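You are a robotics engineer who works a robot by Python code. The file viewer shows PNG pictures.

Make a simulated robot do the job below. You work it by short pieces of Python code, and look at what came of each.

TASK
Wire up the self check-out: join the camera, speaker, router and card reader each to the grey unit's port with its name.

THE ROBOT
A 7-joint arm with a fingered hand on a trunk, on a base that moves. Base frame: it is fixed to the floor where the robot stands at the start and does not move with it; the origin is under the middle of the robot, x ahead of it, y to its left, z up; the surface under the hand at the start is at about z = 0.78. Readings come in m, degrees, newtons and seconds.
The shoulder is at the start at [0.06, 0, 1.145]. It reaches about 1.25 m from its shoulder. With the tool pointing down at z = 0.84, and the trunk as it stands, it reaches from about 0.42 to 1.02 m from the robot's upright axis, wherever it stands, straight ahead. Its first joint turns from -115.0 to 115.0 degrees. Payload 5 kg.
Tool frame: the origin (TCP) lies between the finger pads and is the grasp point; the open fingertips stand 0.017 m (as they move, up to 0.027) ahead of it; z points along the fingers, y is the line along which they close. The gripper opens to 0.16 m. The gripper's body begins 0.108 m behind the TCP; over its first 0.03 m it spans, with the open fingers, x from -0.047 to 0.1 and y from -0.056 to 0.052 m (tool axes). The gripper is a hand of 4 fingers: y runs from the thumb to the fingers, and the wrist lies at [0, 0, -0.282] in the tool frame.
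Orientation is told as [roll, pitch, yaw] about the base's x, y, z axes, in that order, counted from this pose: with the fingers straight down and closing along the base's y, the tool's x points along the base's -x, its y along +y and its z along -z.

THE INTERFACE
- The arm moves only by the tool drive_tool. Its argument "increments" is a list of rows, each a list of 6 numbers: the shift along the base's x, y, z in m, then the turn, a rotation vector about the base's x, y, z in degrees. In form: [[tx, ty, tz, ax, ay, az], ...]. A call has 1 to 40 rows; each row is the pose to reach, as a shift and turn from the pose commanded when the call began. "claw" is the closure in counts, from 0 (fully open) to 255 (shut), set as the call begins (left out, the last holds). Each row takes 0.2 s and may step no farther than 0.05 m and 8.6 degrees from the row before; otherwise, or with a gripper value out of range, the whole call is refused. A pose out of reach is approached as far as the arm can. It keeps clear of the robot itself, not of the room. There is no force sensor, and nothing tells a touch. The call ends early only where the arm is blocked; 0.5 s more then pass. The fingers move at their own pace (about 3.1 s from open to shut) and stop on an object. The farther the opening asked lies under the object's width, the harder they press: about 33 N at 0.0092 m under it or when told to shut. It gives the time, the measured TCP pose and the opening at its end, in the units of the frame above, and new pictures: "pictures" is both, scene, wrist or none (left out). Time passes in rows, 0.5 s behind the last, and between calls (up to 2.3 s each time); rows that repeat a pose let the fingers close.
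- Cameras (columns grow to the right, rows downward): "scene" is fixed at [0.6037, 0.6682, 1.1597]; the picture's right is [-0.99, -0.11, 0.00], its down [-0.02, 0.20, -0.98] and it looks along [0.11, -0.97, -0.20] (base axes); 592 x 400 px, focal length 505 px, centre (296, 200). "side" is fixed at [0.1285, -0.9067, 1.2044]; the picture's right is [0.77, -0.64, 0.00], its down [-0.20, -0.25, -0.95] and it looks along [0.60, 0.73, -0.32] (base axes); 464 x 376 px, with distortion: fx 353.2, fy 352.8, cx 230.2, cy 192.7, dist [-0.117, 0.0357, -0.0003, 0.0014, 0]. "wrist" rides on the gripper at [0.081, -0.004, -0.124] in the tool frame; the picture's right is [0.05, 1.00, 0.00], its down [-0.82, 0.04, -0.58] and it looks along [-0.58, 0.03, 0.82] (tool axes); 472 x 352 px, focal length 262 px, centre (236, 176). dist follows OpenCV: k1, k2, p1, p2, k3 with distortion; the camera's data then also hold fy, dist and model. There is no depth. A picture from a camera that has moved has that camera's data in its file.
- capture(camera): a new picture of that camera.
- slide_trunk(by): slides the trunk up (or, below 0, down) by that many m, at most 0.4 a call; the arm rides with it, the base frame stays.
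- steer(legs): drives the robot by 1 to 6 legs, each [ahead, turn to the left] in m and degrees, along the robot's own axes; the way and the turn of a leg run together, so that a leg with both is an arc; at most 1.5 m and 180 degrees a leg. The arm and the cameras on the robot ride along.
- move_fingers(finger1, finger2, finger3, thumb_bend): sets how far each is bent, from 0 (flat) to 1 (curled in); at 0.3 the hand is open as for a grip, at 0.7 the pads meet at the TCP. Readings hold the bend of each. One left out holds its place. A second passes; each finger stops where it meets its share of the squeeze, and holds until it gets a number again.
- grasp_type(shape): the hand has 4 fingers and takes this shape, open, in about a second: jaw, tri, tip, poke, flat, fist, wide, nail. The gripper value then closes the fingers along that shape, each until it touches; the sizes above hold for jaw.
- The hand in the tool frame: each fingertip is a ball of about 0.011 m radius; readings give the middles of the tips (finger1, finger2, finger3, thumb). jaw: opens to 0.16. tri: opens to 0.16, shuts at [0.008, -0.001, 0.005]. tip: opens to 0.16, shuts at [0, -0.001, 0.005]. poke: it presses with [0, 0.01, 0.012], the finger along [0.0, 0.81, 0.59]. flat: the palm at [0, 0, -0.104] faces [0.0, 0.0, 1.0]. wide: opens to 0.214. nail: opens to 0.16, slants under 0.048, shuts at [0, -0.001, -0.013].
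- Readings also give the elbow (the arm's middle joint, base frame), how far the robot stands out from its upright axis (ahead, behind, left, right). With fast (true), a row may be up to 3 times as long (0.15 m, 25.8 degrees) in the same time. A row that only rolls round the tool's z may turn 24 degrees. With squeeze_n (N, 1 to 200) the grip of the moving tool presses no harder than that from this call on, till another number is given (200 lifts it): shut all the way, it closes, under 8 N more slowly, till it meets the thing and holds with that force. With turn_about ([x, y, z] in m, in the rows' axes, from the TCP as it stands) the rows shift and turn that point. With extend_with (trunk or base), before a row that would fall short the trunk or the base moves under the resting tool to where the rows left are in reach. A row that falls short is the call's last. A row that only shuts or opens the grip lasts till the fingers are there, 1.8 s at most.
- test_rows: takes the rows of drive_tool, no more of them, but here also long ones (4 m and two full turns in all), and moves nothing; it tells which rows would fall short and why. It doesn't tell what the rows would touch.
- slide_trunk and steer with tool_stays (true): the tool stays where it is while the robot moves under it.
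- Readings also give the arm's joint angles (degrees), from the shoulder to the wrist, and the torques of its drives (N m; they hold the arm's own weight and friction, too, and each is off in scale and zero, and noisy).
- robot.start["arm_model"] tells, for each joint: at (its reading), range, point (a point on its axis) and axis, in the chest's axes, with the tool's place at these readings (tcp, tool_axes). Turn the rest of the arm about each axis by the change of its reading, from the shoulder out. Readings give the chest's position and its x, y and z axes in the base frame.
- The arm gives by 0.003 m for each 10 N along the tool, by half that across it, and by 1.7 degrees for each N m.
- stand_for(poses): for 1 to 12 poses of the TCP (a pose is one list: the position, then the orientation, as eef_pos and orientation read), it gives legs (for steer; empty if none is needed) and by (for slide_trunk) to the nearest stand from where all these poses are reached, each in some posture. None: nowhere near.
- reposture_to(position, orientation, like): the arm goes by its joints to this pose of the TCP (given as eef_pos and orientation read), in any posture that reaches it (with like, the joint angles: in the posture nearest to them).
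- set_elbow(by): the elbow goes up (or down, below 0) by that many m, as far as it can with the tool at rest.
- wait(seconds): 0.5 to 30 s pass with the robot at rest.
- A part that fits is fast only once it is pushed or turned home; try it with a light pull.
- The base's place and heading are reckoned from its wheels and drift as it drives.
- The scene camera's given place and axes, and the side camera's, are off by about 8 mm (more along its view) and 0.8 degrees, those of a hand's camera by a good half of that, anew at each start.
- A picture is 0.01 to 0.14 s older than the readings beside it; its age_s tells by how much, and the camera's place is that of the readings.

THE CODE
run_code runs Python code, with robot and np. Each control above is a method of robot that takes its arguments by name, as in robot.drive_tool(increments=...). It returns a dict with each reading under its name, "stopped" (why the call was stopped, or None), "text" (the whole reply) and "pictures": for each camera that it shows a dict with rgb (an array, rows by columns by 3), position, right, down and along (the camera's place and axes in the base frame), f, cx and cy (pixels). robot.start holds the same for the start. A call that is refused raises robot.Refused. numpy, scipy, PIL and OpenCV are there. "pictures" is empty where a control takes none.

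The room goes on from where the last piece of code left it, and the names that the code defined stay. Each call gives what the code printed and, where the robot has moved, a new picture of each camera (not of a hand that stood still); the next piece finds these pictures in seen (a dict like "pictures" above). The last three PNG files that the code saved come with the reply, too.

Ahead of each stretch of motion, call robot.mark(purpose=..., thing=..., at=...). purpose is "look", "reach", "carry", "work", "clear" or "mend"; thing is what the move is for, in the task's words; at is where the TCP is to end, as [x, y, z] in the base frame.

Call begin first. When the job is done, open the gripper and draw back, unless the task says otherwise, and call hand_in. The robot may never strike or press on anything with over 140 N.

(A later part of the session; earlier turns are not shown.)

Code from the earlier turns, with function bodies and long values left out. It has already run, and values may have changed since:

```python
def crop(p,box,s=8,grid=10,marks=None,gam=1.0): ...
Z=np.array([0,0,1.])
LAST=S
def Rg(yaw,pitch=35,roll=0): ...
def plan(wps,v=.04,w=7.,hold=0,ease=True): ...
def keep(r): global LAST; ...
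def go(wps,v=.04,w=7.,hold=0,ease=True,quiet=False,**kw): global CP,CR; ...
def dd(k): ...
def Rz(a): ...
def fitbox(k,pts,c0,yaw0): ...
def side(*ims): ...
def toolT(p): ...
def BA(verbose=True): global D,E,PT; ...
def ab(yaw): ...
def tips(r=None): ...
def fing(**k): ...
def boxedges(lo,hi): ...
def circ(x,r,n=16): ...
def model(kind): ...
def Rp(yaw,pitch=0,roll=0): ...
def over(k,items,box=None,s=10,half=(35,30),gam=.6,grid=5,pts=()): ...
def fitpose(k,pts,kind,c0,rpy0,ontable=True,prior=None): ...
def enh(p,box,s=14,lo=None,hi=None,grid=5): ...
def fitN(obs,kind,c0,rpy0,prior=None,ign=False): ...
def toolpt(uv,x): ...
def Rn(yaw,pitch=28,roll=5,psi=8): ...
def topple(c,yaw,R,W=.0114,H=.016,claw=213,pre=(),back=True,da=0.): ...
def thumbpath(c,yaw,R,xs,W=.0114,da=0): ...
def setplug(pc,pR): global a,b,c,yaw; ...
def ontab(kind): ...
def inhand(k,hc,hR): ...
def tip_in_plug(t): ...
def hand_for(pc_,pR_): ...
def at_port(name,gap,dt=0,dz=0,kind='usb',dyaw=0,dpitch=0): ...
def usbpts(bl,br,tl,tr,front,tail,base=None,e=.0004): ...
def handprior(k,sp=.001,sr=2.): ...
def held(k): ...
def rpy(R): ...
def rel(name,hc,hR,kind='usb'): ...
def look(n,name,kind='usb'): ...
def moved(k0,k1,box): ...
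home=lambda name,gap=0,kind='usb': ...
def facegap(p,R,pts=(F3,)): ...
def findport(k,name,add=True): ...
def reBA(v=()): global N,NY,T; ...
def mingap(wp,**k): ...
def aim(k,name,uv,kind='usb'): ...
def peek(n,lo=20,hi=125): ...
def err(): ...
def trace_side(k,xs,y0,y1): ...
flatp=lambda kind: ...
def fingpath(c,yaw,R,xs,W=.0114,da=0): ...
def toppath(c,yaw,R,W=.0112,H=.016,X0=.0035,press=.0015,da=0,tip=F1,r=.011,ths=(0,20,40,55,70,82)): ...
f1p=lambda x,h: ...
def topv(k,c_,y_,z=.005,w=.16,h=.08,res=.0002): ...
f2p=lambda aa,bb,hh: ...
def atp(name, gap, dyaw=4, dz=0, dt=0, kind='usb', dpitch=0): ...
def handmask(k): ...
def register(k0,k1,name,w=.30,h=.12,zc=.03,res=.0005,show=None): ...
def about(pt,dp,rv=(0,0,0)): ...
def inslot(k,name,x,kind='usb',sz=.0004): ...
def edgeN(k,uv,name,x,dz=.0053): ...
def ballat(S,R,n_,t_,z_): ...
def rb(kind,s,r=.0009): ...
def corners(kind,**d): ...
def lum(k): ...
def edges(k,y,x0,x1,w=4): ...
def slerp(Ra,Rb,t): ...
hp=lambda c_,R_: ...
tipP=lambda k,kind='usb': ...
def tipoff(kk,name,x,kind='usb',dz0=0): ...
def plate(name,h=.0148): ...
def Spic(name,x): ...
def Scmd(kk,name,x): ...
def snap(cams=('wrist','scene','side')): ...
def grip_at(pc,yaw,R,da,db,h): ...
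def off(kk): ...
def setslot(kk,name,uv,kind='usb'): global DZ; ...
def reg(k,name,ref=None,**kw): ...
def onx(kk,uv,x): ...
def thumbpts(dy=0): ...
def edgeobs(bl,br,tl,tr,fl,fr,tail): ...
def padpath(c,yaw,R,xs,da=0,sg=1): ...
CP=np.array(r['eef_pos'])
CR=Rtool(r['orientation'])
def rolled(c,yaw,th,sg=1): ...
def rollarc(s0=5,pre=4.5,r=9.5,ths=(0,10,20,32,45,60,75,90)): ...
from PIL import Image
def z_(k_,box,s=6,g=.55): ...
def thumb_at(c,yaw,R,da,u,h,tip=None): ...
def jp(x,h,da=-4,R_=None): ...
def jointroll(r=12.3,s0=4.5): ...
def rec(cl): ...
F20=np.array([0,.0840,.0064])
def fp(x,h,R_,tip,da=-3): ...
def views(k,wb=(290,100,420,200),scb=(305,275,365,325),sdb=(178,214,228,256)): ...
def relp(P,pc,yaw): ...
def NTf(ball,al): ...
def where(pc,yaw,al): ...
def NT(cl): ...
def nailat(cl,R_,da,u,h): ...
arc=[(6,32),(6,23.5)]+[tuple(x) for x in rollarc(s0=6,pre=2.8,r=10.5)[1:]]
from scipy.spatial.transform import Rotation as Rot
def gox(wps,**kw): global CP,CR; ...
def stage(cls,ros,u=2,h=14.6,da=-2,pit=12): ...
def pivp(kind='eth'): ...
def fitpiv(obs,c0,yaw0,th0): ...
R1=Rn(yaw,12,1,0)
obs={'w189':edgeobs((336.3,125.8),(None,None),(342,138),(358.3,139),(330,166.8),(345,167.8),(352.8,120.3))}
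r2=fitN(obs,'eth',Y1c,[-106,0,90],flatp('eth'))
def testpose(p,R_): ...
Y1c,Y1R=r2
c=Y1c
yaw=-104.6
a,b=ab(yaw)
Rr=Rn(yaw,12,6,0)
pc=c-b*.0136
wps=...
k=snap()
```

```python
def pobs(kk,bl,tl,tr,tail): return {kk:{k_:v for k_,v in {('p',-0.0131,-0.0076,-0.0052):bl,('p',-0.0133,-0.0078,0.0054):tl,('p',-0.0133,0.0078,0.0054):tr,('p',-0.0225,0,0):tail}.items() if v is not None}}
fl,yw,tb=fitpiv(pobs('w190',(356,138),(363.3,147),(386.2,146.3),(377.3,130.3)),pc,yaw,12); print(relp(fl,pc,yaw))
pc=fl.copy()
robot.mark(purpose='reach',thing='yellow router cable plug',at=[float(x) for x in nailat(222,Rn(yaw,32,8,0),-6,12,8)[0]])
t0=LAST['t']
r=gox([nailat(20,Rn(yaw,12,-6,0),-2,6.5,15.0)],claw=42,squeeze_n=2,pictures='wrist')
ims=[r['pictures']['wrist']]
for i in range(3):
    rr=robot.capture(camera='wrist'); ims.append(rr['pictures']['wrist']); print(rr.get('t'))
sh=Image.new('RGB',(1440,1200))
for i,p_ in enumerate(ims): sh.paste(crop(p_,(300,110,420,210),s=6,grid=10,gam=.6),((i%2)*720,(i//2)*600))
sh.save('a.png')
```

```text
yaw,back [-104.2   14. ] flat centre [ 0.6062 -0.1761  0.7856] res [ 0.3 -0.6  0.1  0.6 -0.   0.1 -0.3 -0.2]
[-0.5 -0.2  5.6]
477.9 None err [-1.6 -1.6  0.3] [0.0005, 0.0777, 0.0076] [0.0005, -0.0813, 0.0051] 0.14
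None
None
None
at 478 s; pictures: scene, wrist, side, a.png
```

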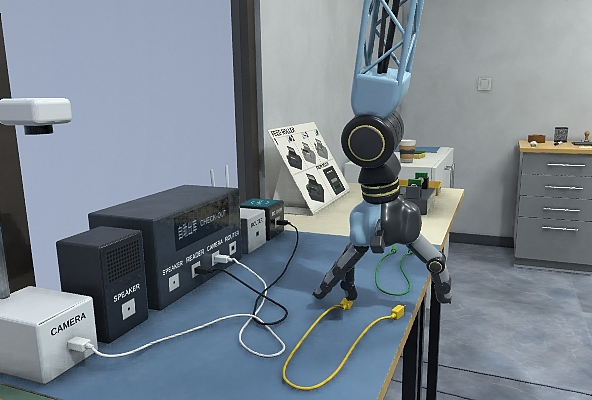

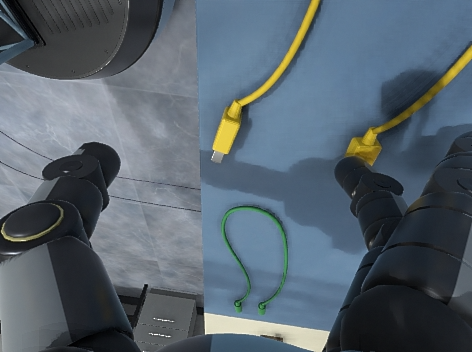

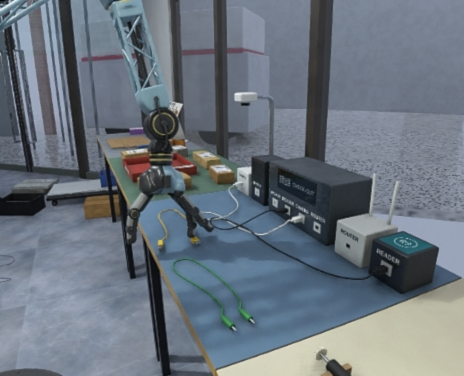

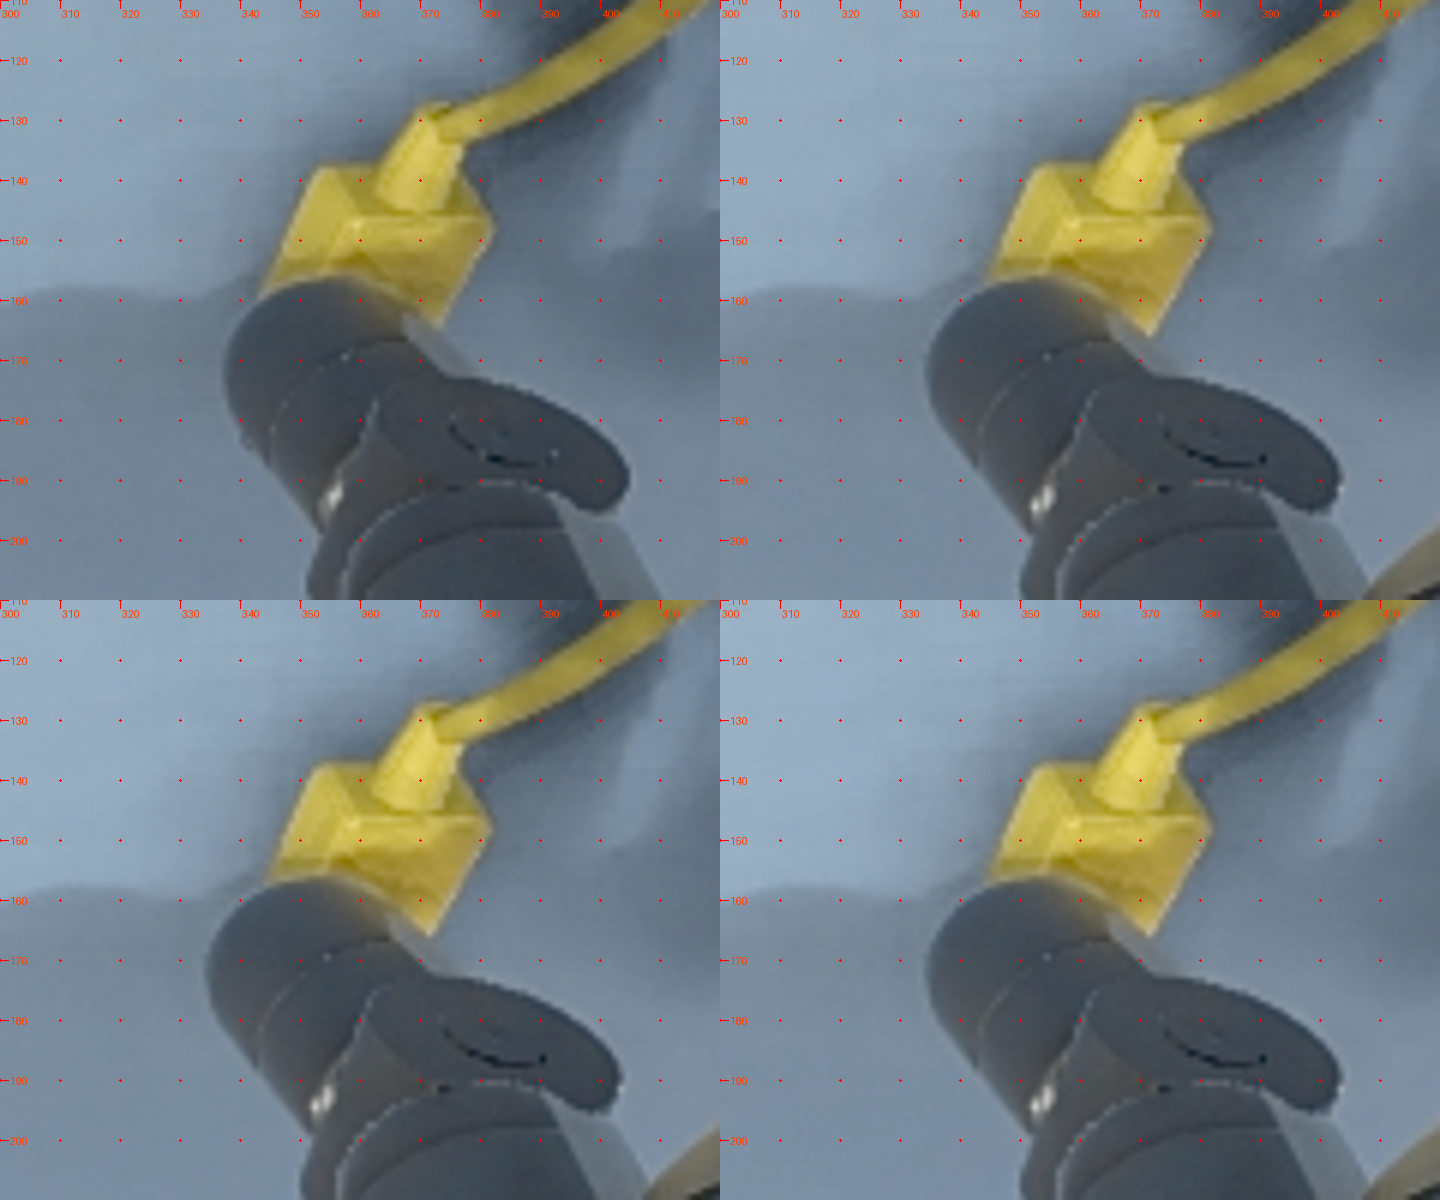

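```python
pc=pc-b*.001
R6=Rn(yaw,12,-6,0)
gox([nailat(42,R6,-2,5.0,15.0)])
for cl in (62,82):
    gox([nailat(cl,R6,-2,5.0,15.2)],claw=cl)
k=snap(); where(pc,yaw,25); views(k,wb=(280,100,410,200))
```

```text
479.1 None err [-0.3 -0.5  0.4] [-0.0001, 0.0766, 0.006] [-0.0001, -0.0795, 0.0053] 0.1331
479.8 None err [ 0.6 -0.3  0.3] [0.0004, 0.071, 0.0058] [-0.0001, -0.0738, 0.0051] 0.1253
480.8 None err [-1.3 -0.5  0.5] [-0.0006, 0.0646, 0.0068] [-0.0005, -0.0696, 0.0049] 0.113
snap 192
ball [-3.2 -0.7 29.2] nail [-0.3  3.1 15.5] thumb [  -4.1 -133.9   45.6] f1 [-36.7  61.2  37.9]
at 481 s; pictures: scene, wrist, side, a.png, b.png
```

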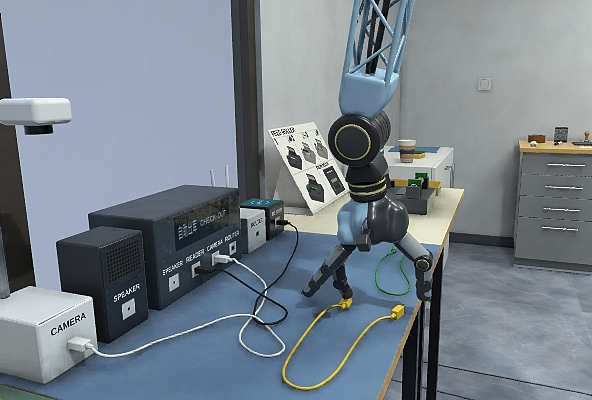

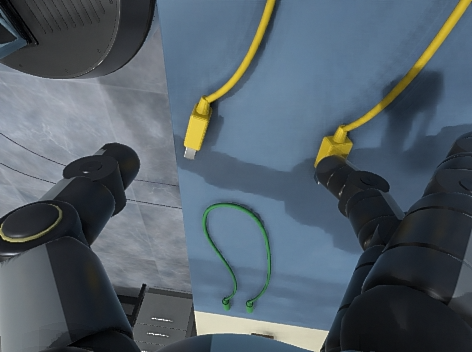

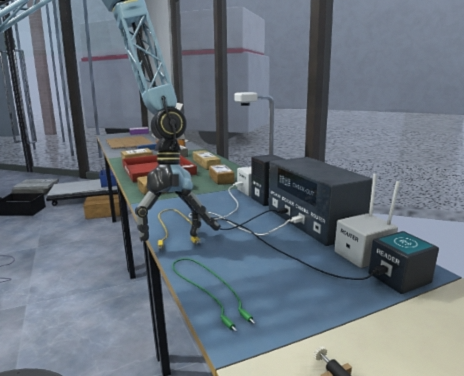

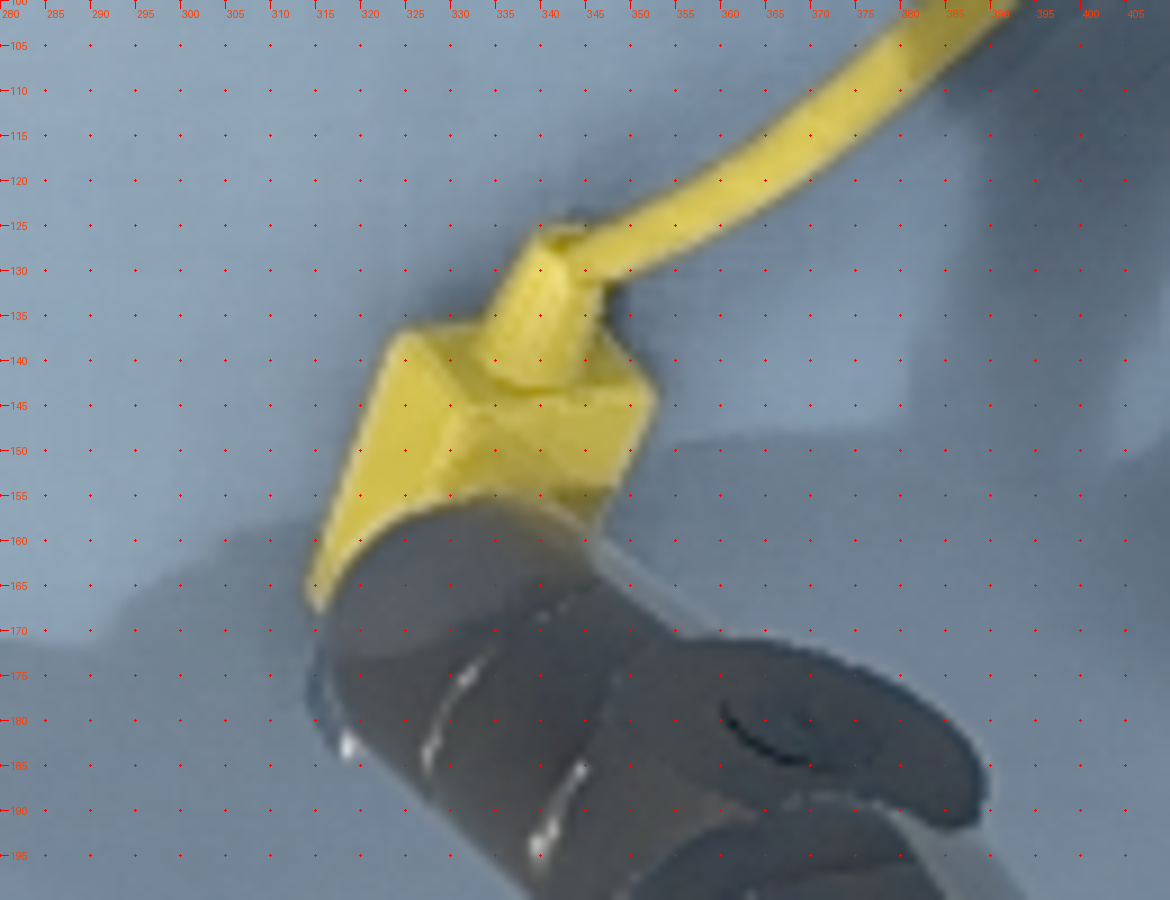

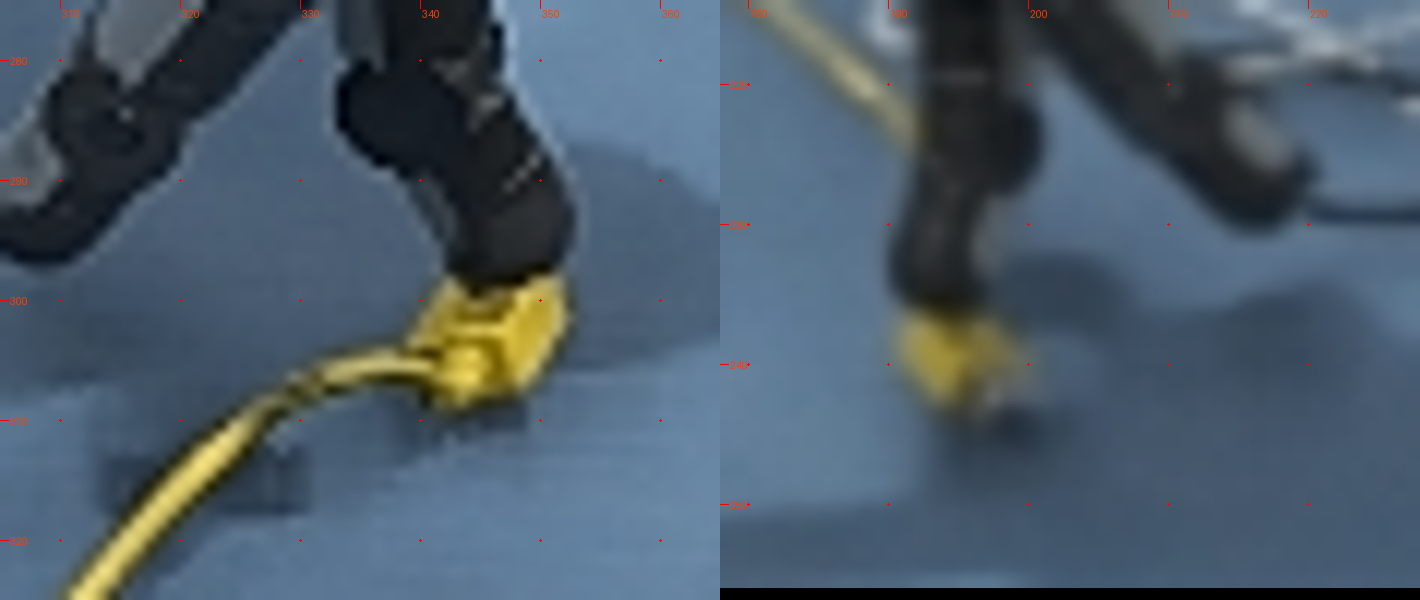

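```python
fl,yw,tb=fitpiv(pobs('w192',(324,136.6),(331.8,145.3),(353.2,142.7),(343.3,128)),pc,yaw,22); print(relp(fl,pc,yaw))
pc=fl.copy()
gox([nailat(100,R6,-2,5.0,14.8)],claw=100)
k=snap(); where(pc,yaw,30); views(k,wb=(270,100,400,200))
```

```text
yaw,back [-104.3   21.7] flat centre [ 0.606  -0.1747  0.7856] res [ 0.  -0.6  0.   0.8  0.1  0.1 -0.1 -0.3]
[-1.3  0.5  5.6]
481.6 None err [-1.4  0.3 -0.8] [-0.0001, 0.0597, 0.0058] [-0.0001, -0.0641, 0.0042] 0.102
snap 193
ball [-4.7  1.  28.5] nail [-1.8  3.6 14.6] thumb [  -5.5 -121.9   43.5] f1 [-36.7  62.   31.7]
at 482 s; pictures: scene, wrist, side, a.png, b.png
```

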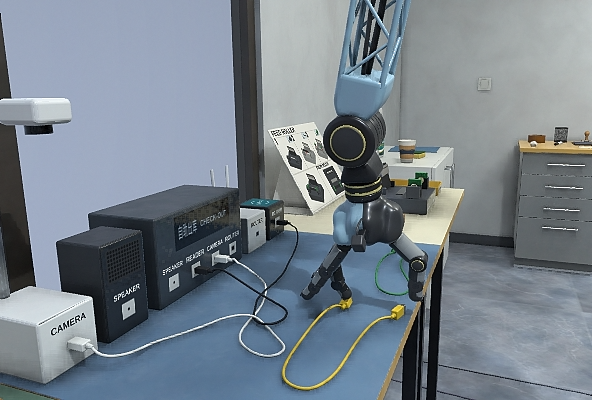

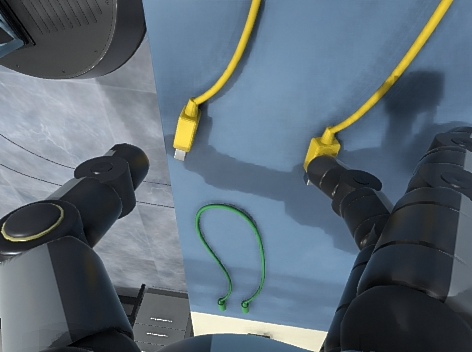

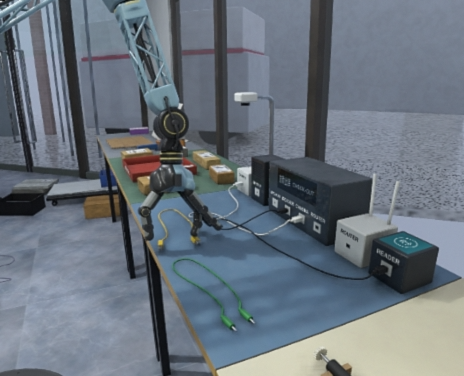

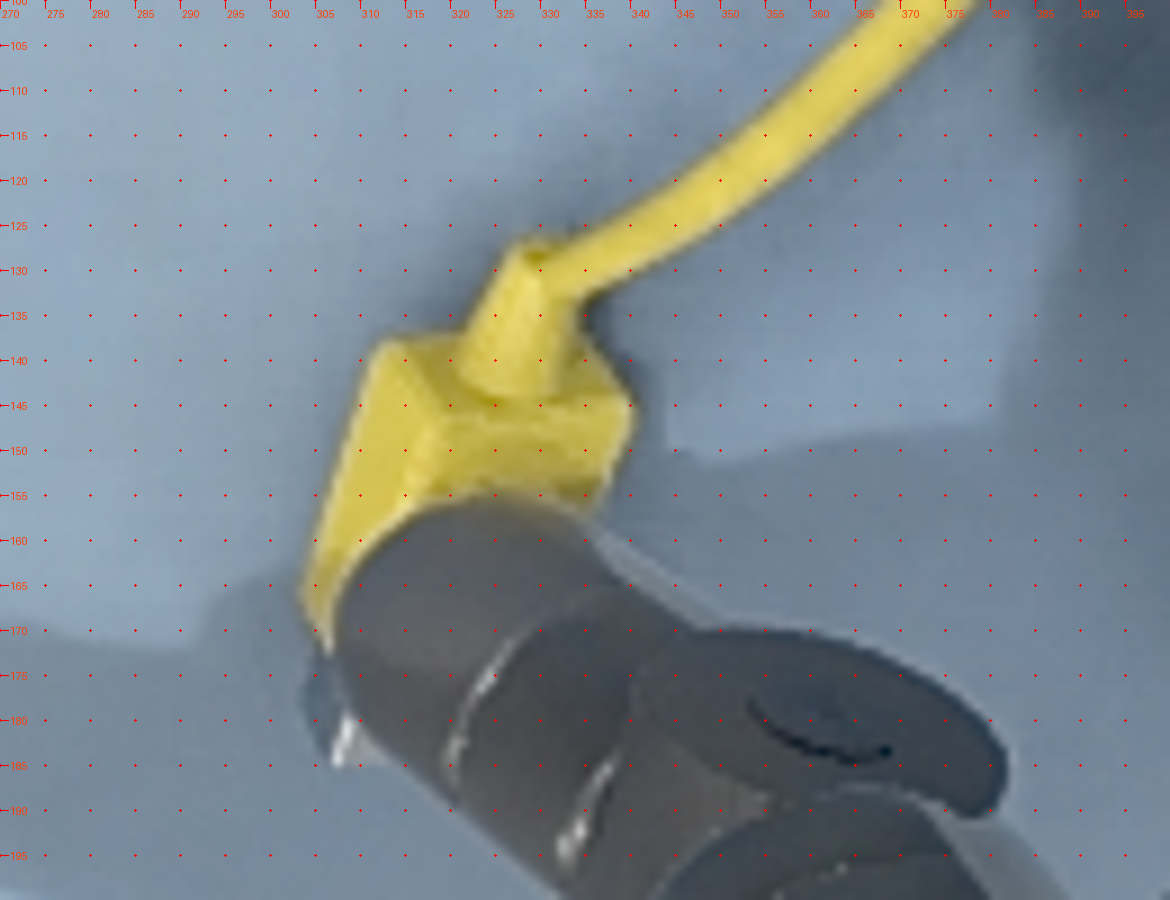

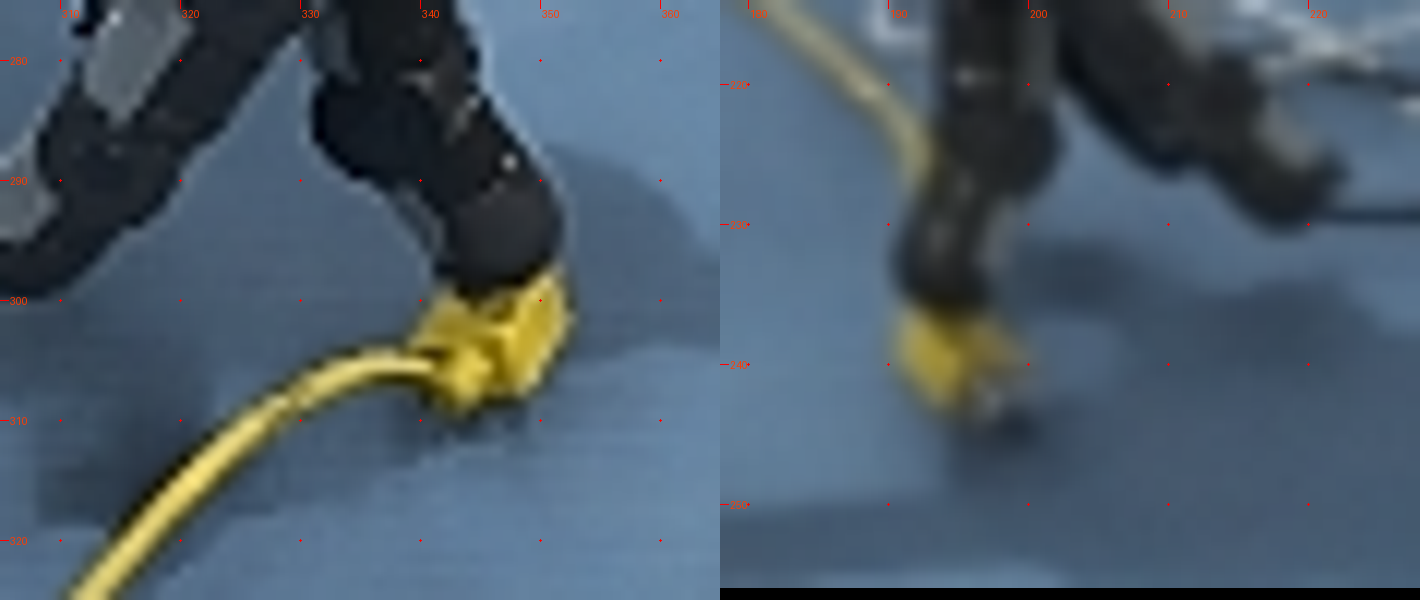

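```python
for cl in (118,135):
    gox([nailat(cl,R6,-2,4.8,14.5)],claw=cl)
k=snap(); where(pc,yaw,39); views(k,wb=(250,100,380,200)); print(LAST['fingertips'])
```

```text
482.5 None err [-0.2  0.  -2.4] [0.0005, 0.0539, 0.0065] [-0.0007, -0.0585, 0.0042] 0.0908
483.2 None err [-1.5  0.3 -1.4] [0.0008, 0.049, 0.0065] [0.0007, -0.0527, 0.0037] 0.079
snap 194
ball [-5.4  3.3 26.2] nail [-2.4  3.6 12. ] thumb [ -6.2 -97.5  40. ] f1 [-37.1  77.3  30.4]
[[0.0295, 0.122, -0.0122], [0.0008, 0.049, 0.0065], [-0.0303, 0.1209, -0.0108], [0.0007, -0.0527, 0.0037]]
at 484 s; pictures: scene, wrist, side, a.png, b.png
```

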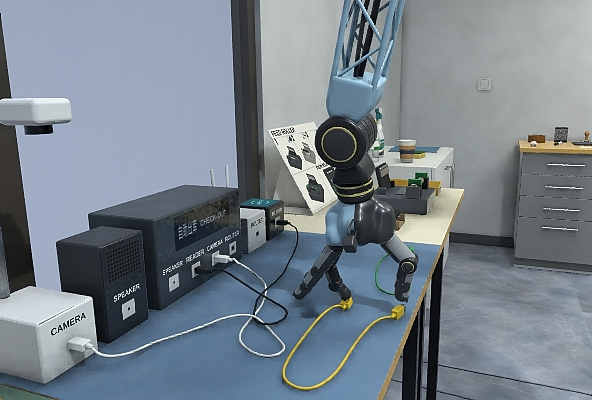

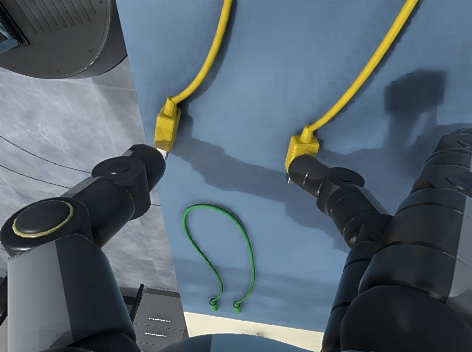

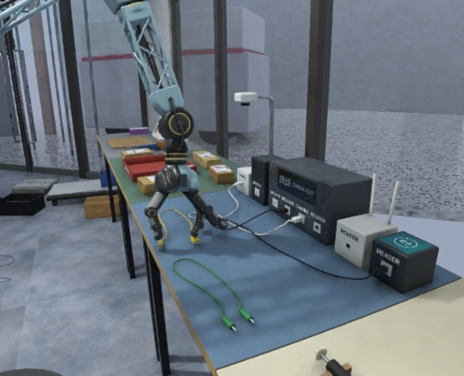

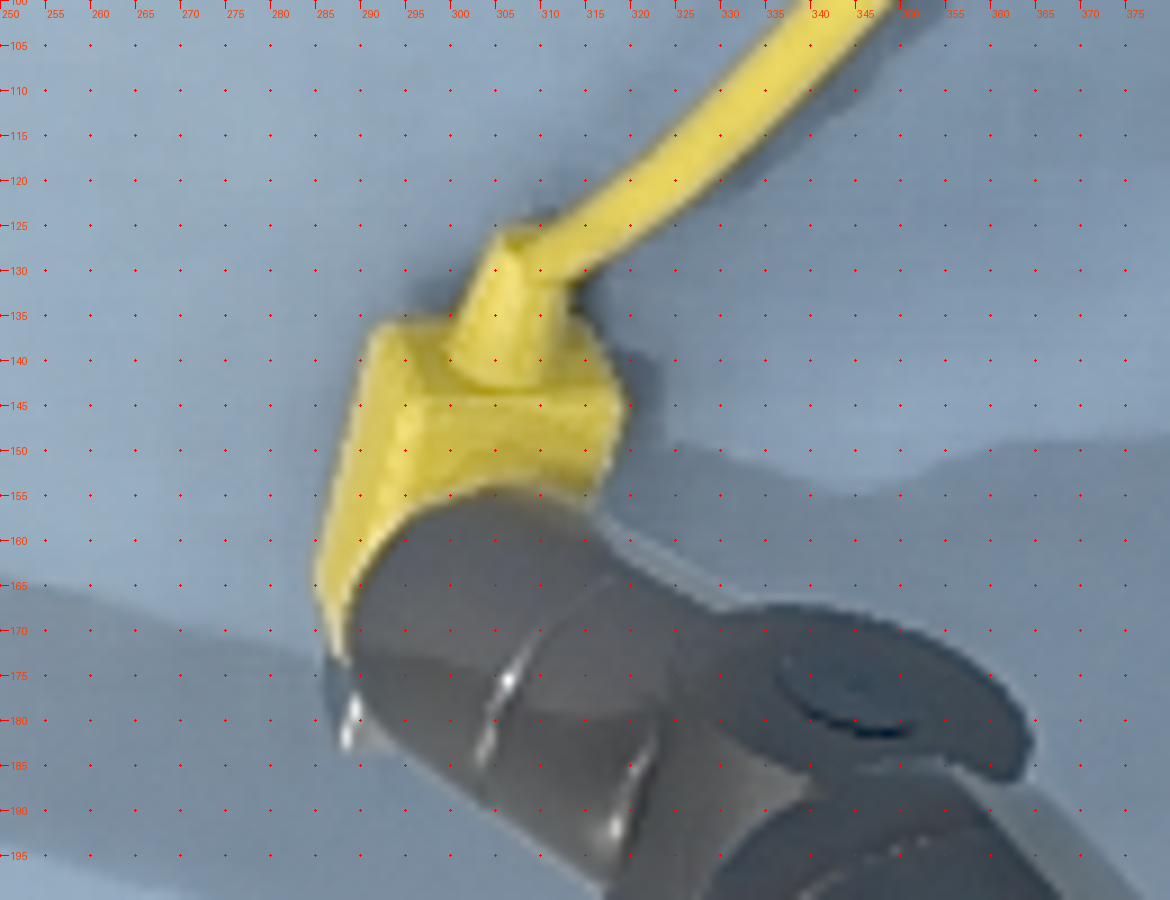

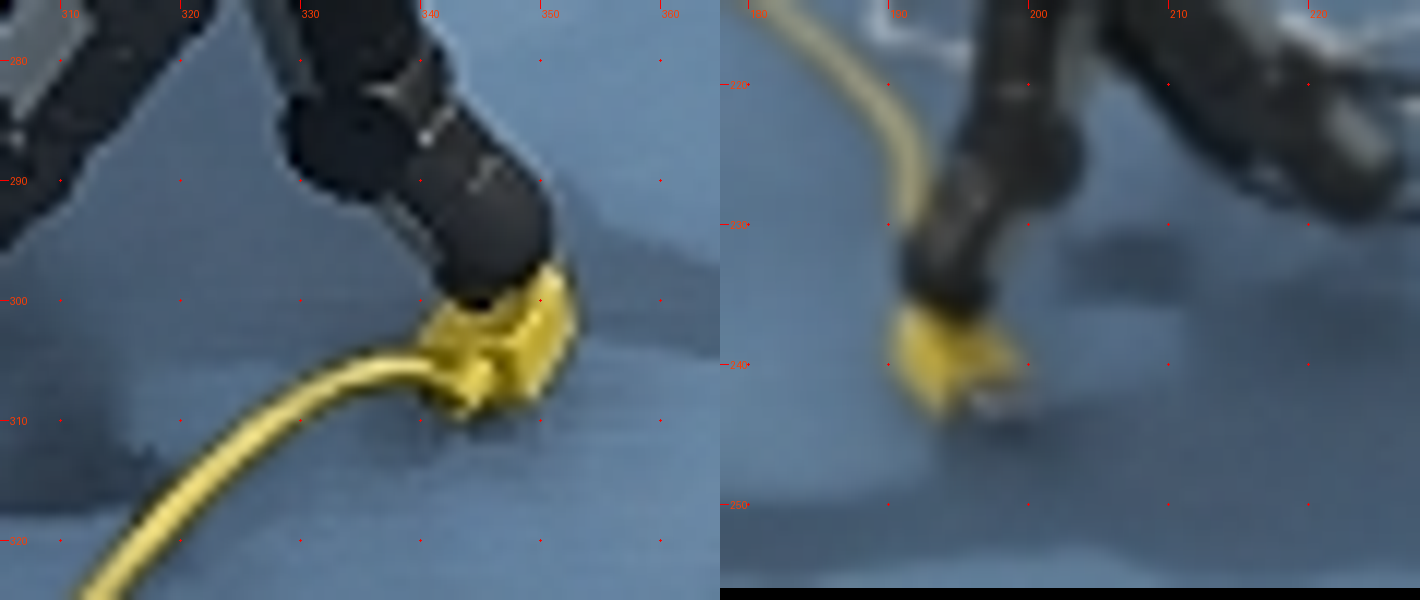

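```python
fl,yw,tb=fitpiv(pobs('w194',(291.5,135.6),(295,144),(319.5,143.5),(308.5,128)),pc,yaw,15); print(relp(fl,pc,yaw))
pc=fl.copy()
R5=Rn(yaw,12,-5,0)
gox([nailat(147,R6,-3,4.5,13.8)],claw=147); where(pc,yaw,45)
gox([nailat(158,R5,-3,4.5,13.5)],claw=158)
k=snap(); where(pc,yaw,52); views(k,wb=(240,100,370,200)); print(LAST['fingertips'])
```

```text
yaw,back [-102.4   11.4] flat centre [ 0.6074 -0.1735  0.7856] res [ 0.2 -0.8  0.2  1.  -0.1  0.5 -0.3 -0.7]
[-1.5  1.   5.6]
484.3 None err [-0.5 -1.1 -0.6] [0.0004, 0.0442, 0.0044] [-0.0002, -0.0477, 0.0035] 0.0695
ball [-4.8  5.  25.6] nail [-1.7  3.8 11.5] thumb [ -4.6 -86.3  36.6] f1 [-38.   85.   28.8]
485.1 None err [-1.3 -1.3 -0.7] [-0.0006, 0.0398, -0.0005] [-0.0005, -0.0437, -0.0008] 0.0628
snap 195
ball [-3.6  6.  26.1] nail [-0.5  3.3 12.2] thumb [ -4.  -77.2  33.9] f1 [-36.7  89.9  25.3]
[[0.0307, 0.1233, -0.0142], [-0.0006, 0.0398, -0.0005], [-0.0298, 0.1248, -0.014], [-0.0005, -0.0437, -0.0008]]
at 486 s; pictures: scene, wrist, side, a.png, b.png
```

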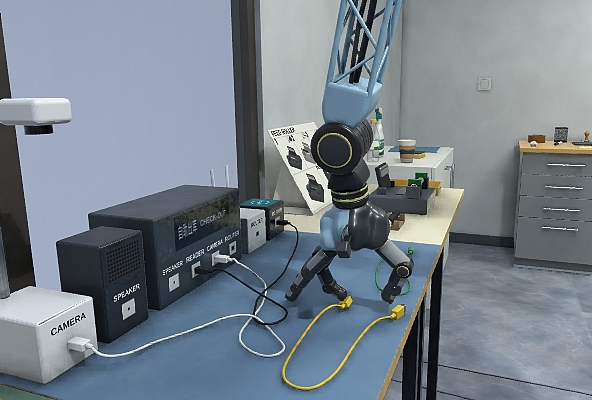

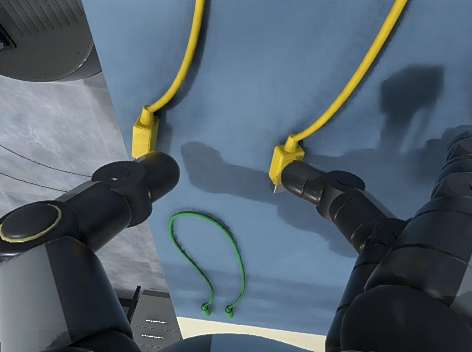

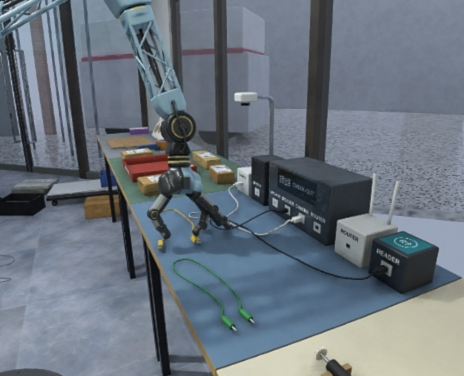

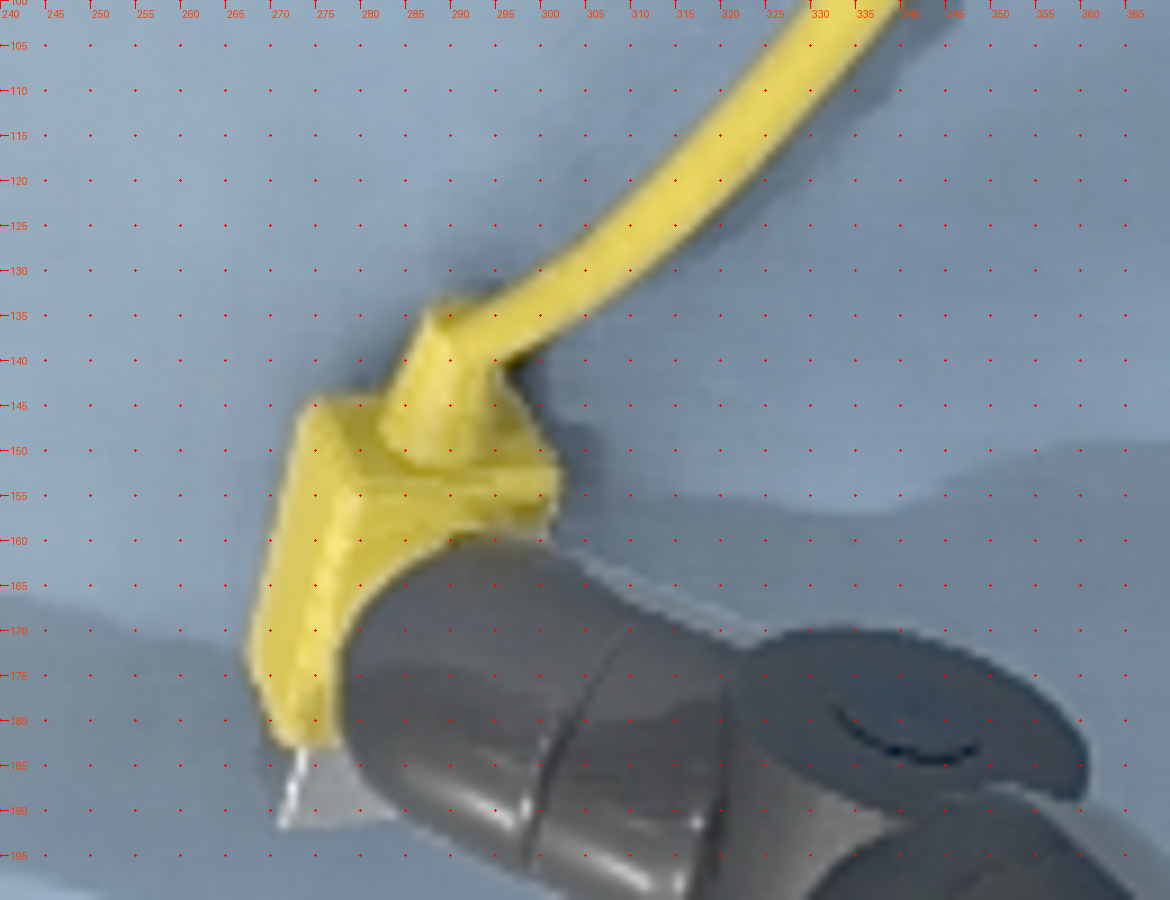

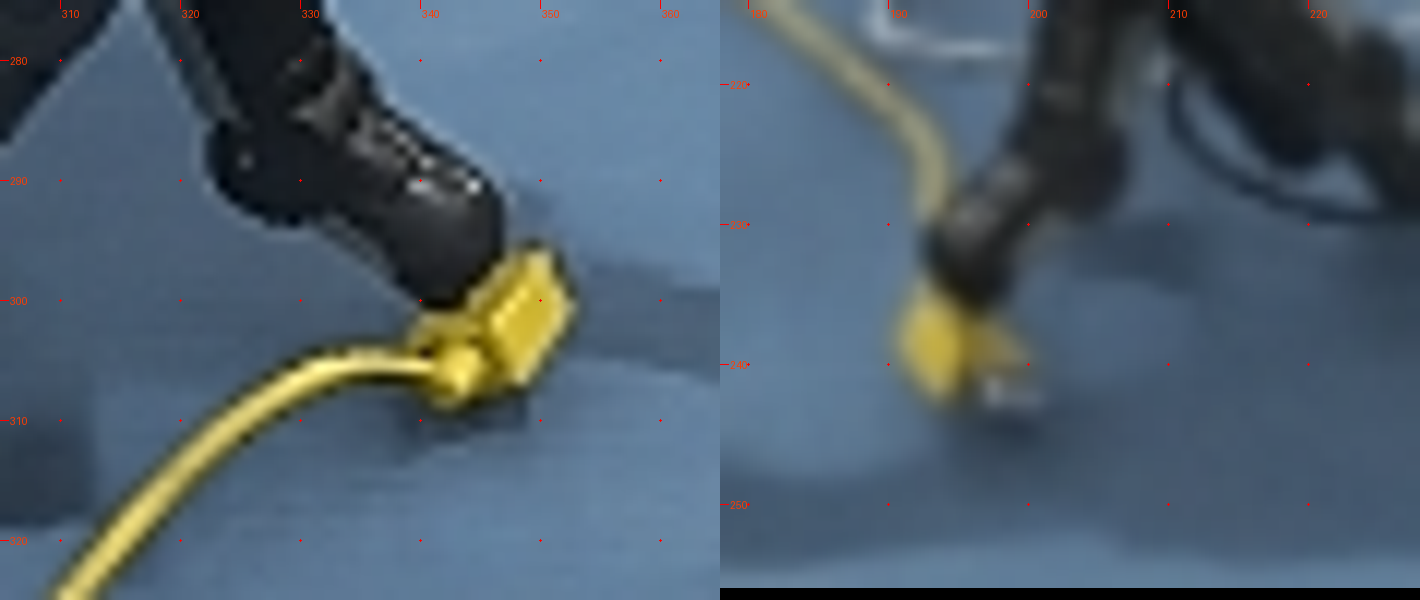

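```python
fl,yw,tb=fitpiv(pobs('w195',(274,144.3),(279,153.3),(302.3,151.5),(290.7,136.5)),pc,yaw,22); print(relp(fl,pc,yaw))
pc=fl.copy()
R4=Rn(yaw,12,-4,0); R3=Rn(yaw,12,-3,0)
gox([nailat(167,R4,-3,3.0,13.3)],claw=168); where(pc,yaw,60)
gox([nailat(178,R3,-3,3.0,13.0)],claw=179)
k=snap(); where(pc,yaw,68); views(k,wb=(230,110,360,210)); print(LAST['fingertips'])
```

```text
yaw,back [-104.1   17.3] flat centre [ 0.6067 -0.1741  0.7856] res [-0.1 -0.7 -0.2  1.1  0.3  0.3  0.  -0.7]
[ 0.8 -0.5  5.6]
486.5 None err [-1.5  0.3  0.6] [0.0002, 0.0381, -0.0035] [0.0003, -0.0413, -0.0063] 0.0579
ball [-5.5  6.5 24.7] nail [-2.6  1.8 11.3] thumb [ -6.5 -72.3  34.6] f1 [-36.8  91.4  20.2]
487.3 None err [-1.2  0.2  0.4] [-0.0003, 0.0346, -0.0077] [-0.0005, -0.0386, -0.008] 0.0551
snap 196
ball [-4.9  8.1 24.5] nail [-2.1  2.1 11.7] thumb [ -5.1 -64.9  29. ] f1 [-33.4  89.1  14.1]
[[0.0291, 0.1159, -0.008], [-0.0003, 0.0346, -0.0077], [-0.0293, 0.1192, -0.0103], [-0.0005, -0.0386, -0.008]]
at 488 s; pictures: scene, wrist, side, a.png, b.png
```

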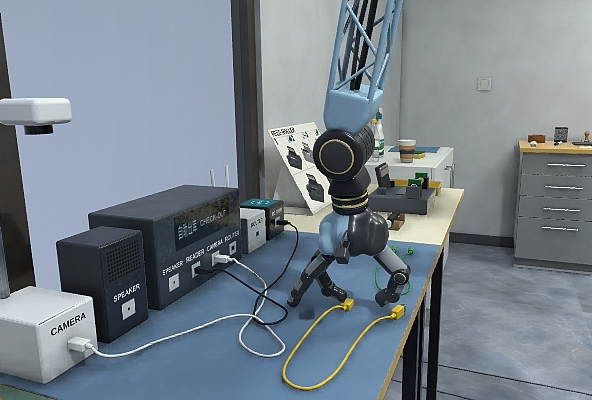

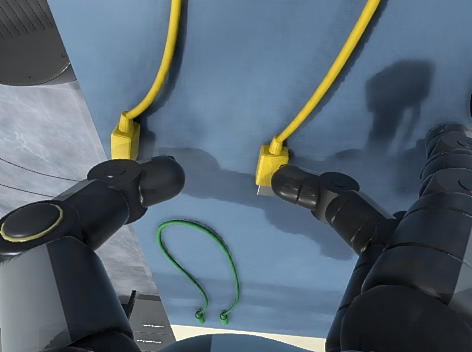

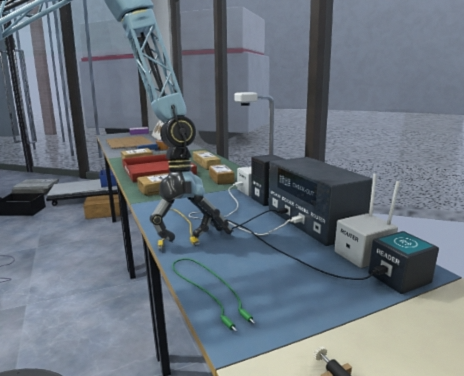

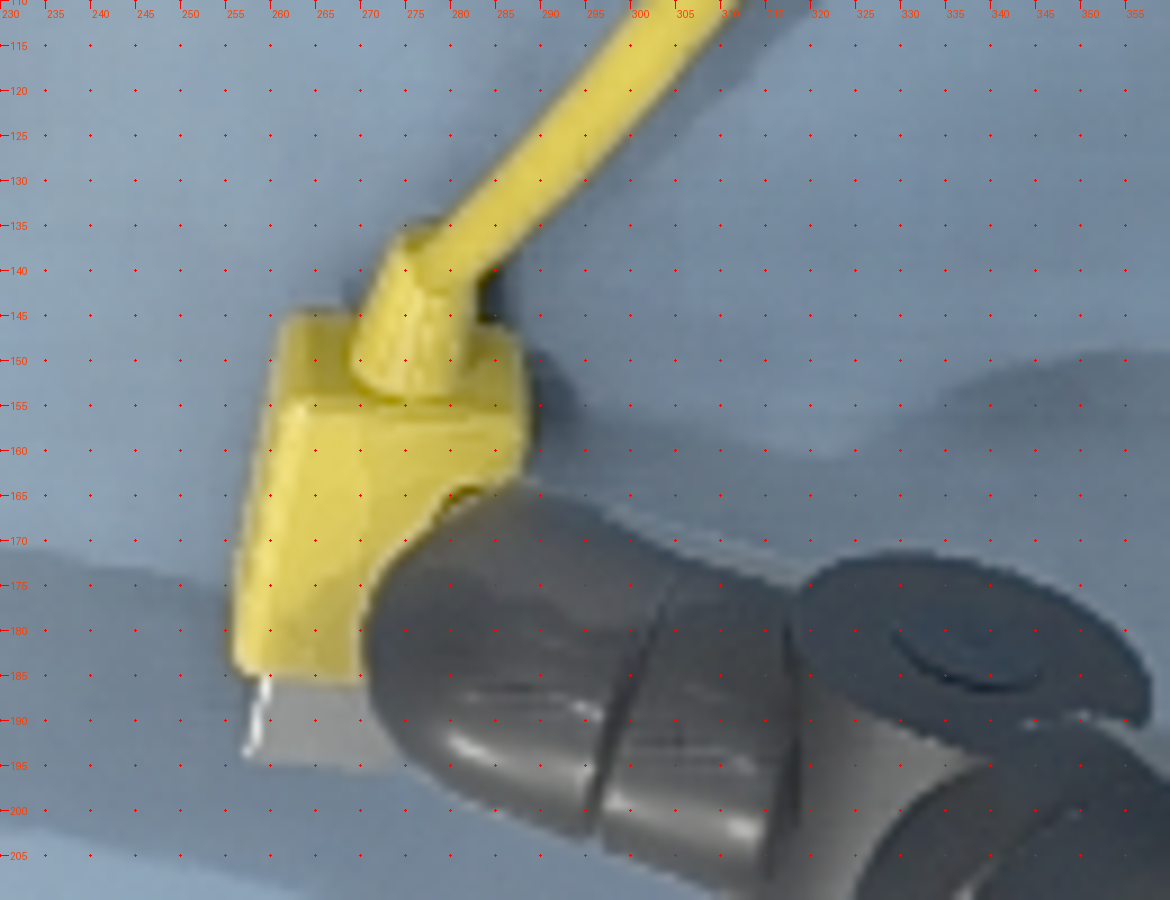

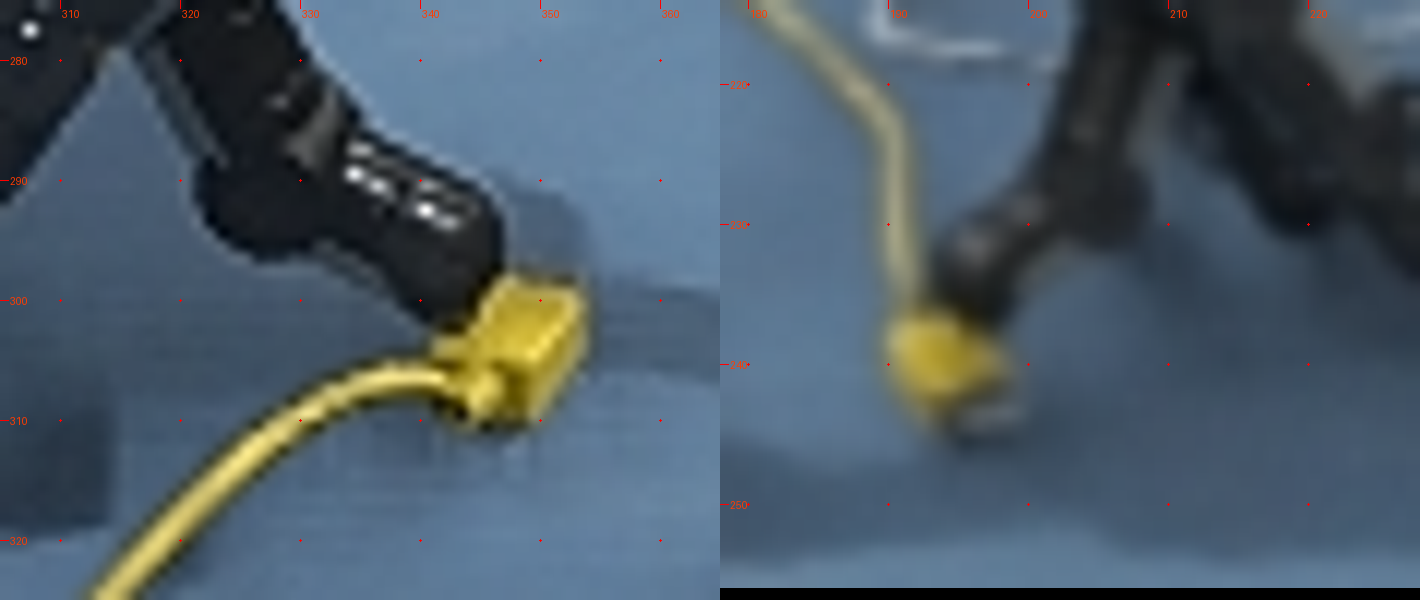

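```python
fl,yw,tb=fitpiv(pobs('w196',(261.5,144.5),(261,154.7),(288.3,156),(277.5,138)),pc,yaw,5); print(relp(fl,pc,yaw))
pc=fl.copy()
for cl,ro,pi,da in [(196,-1,14,-3),(213,3,19,-4),(229,7,26,-5)]:
    gox([nailat(cl,Rn(yaw,pi,ro,0),da,3.5,13.4+(pi-12)*.07)],claw=cl); where(pc,yaw,73)
k=snap(); where(pc,yaw,75); views(k,wb=(180,110,310,210)); print(LAST['fingertips'])
```

```text
yaw,back [-104.6    2. ] flat centre [ 0.6065 -0.1745  0.7856] res [ 0.  -0.7  0.9  0.3 -0.2  0.5 -0.7 -0.2]
[ 0.5 -0.1  5.6]
488.4 None err [-0.8 -1.1 -0.6] [0.0001, 0.0341, -0.0099] [0.0003, -0.0368, -0.0114] 0.0507
ball [-4.2 15.  23. ] nail [-1.5  7.8 10.7] thumb [ -5.  -55.7  28.4] f1 [-31.8  96.4  10.5]
489.5 None err [-2.1  1.  -0.6] [-0.0005, 0.0254, -0.0121] [0.0005, -0.0281, -0.0129] 0.0297
ball [-6.7 10.4 23.9] nail [-4.   3.2 11.6] thumb [ -8.1 -43.   27.5] f1 [-37.  105.7  13.5]
490.6 None err [-0.7  0.2  0.3] [-0.0002, 0.0179, -0.0118] [0.0004, -0.0234, -0.0141] 0.0193
ball [-7.6  9.8 24.7] nail [-4.9  2.6 12.4] thumb [ -8.9 -31.3  29.1] f1 [-36.5 111.1  12.2]
snap 197
ball [-10.4   7.8  26.9] nail [-4.8  2.2 14.7] thumb [-12.  -33.4  23.7] f1 [-36.9 110.5  25.5]
[[0.0299, 0.1196, -0.0113], [-0.0002, 0.0179, -0.0118], [-0.0308, 0.1204, -0.0113], [0.0004, -0.0234, -0.0141]]
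at 491 s; pictures: scene, wrist, side, a.png, b.png
```

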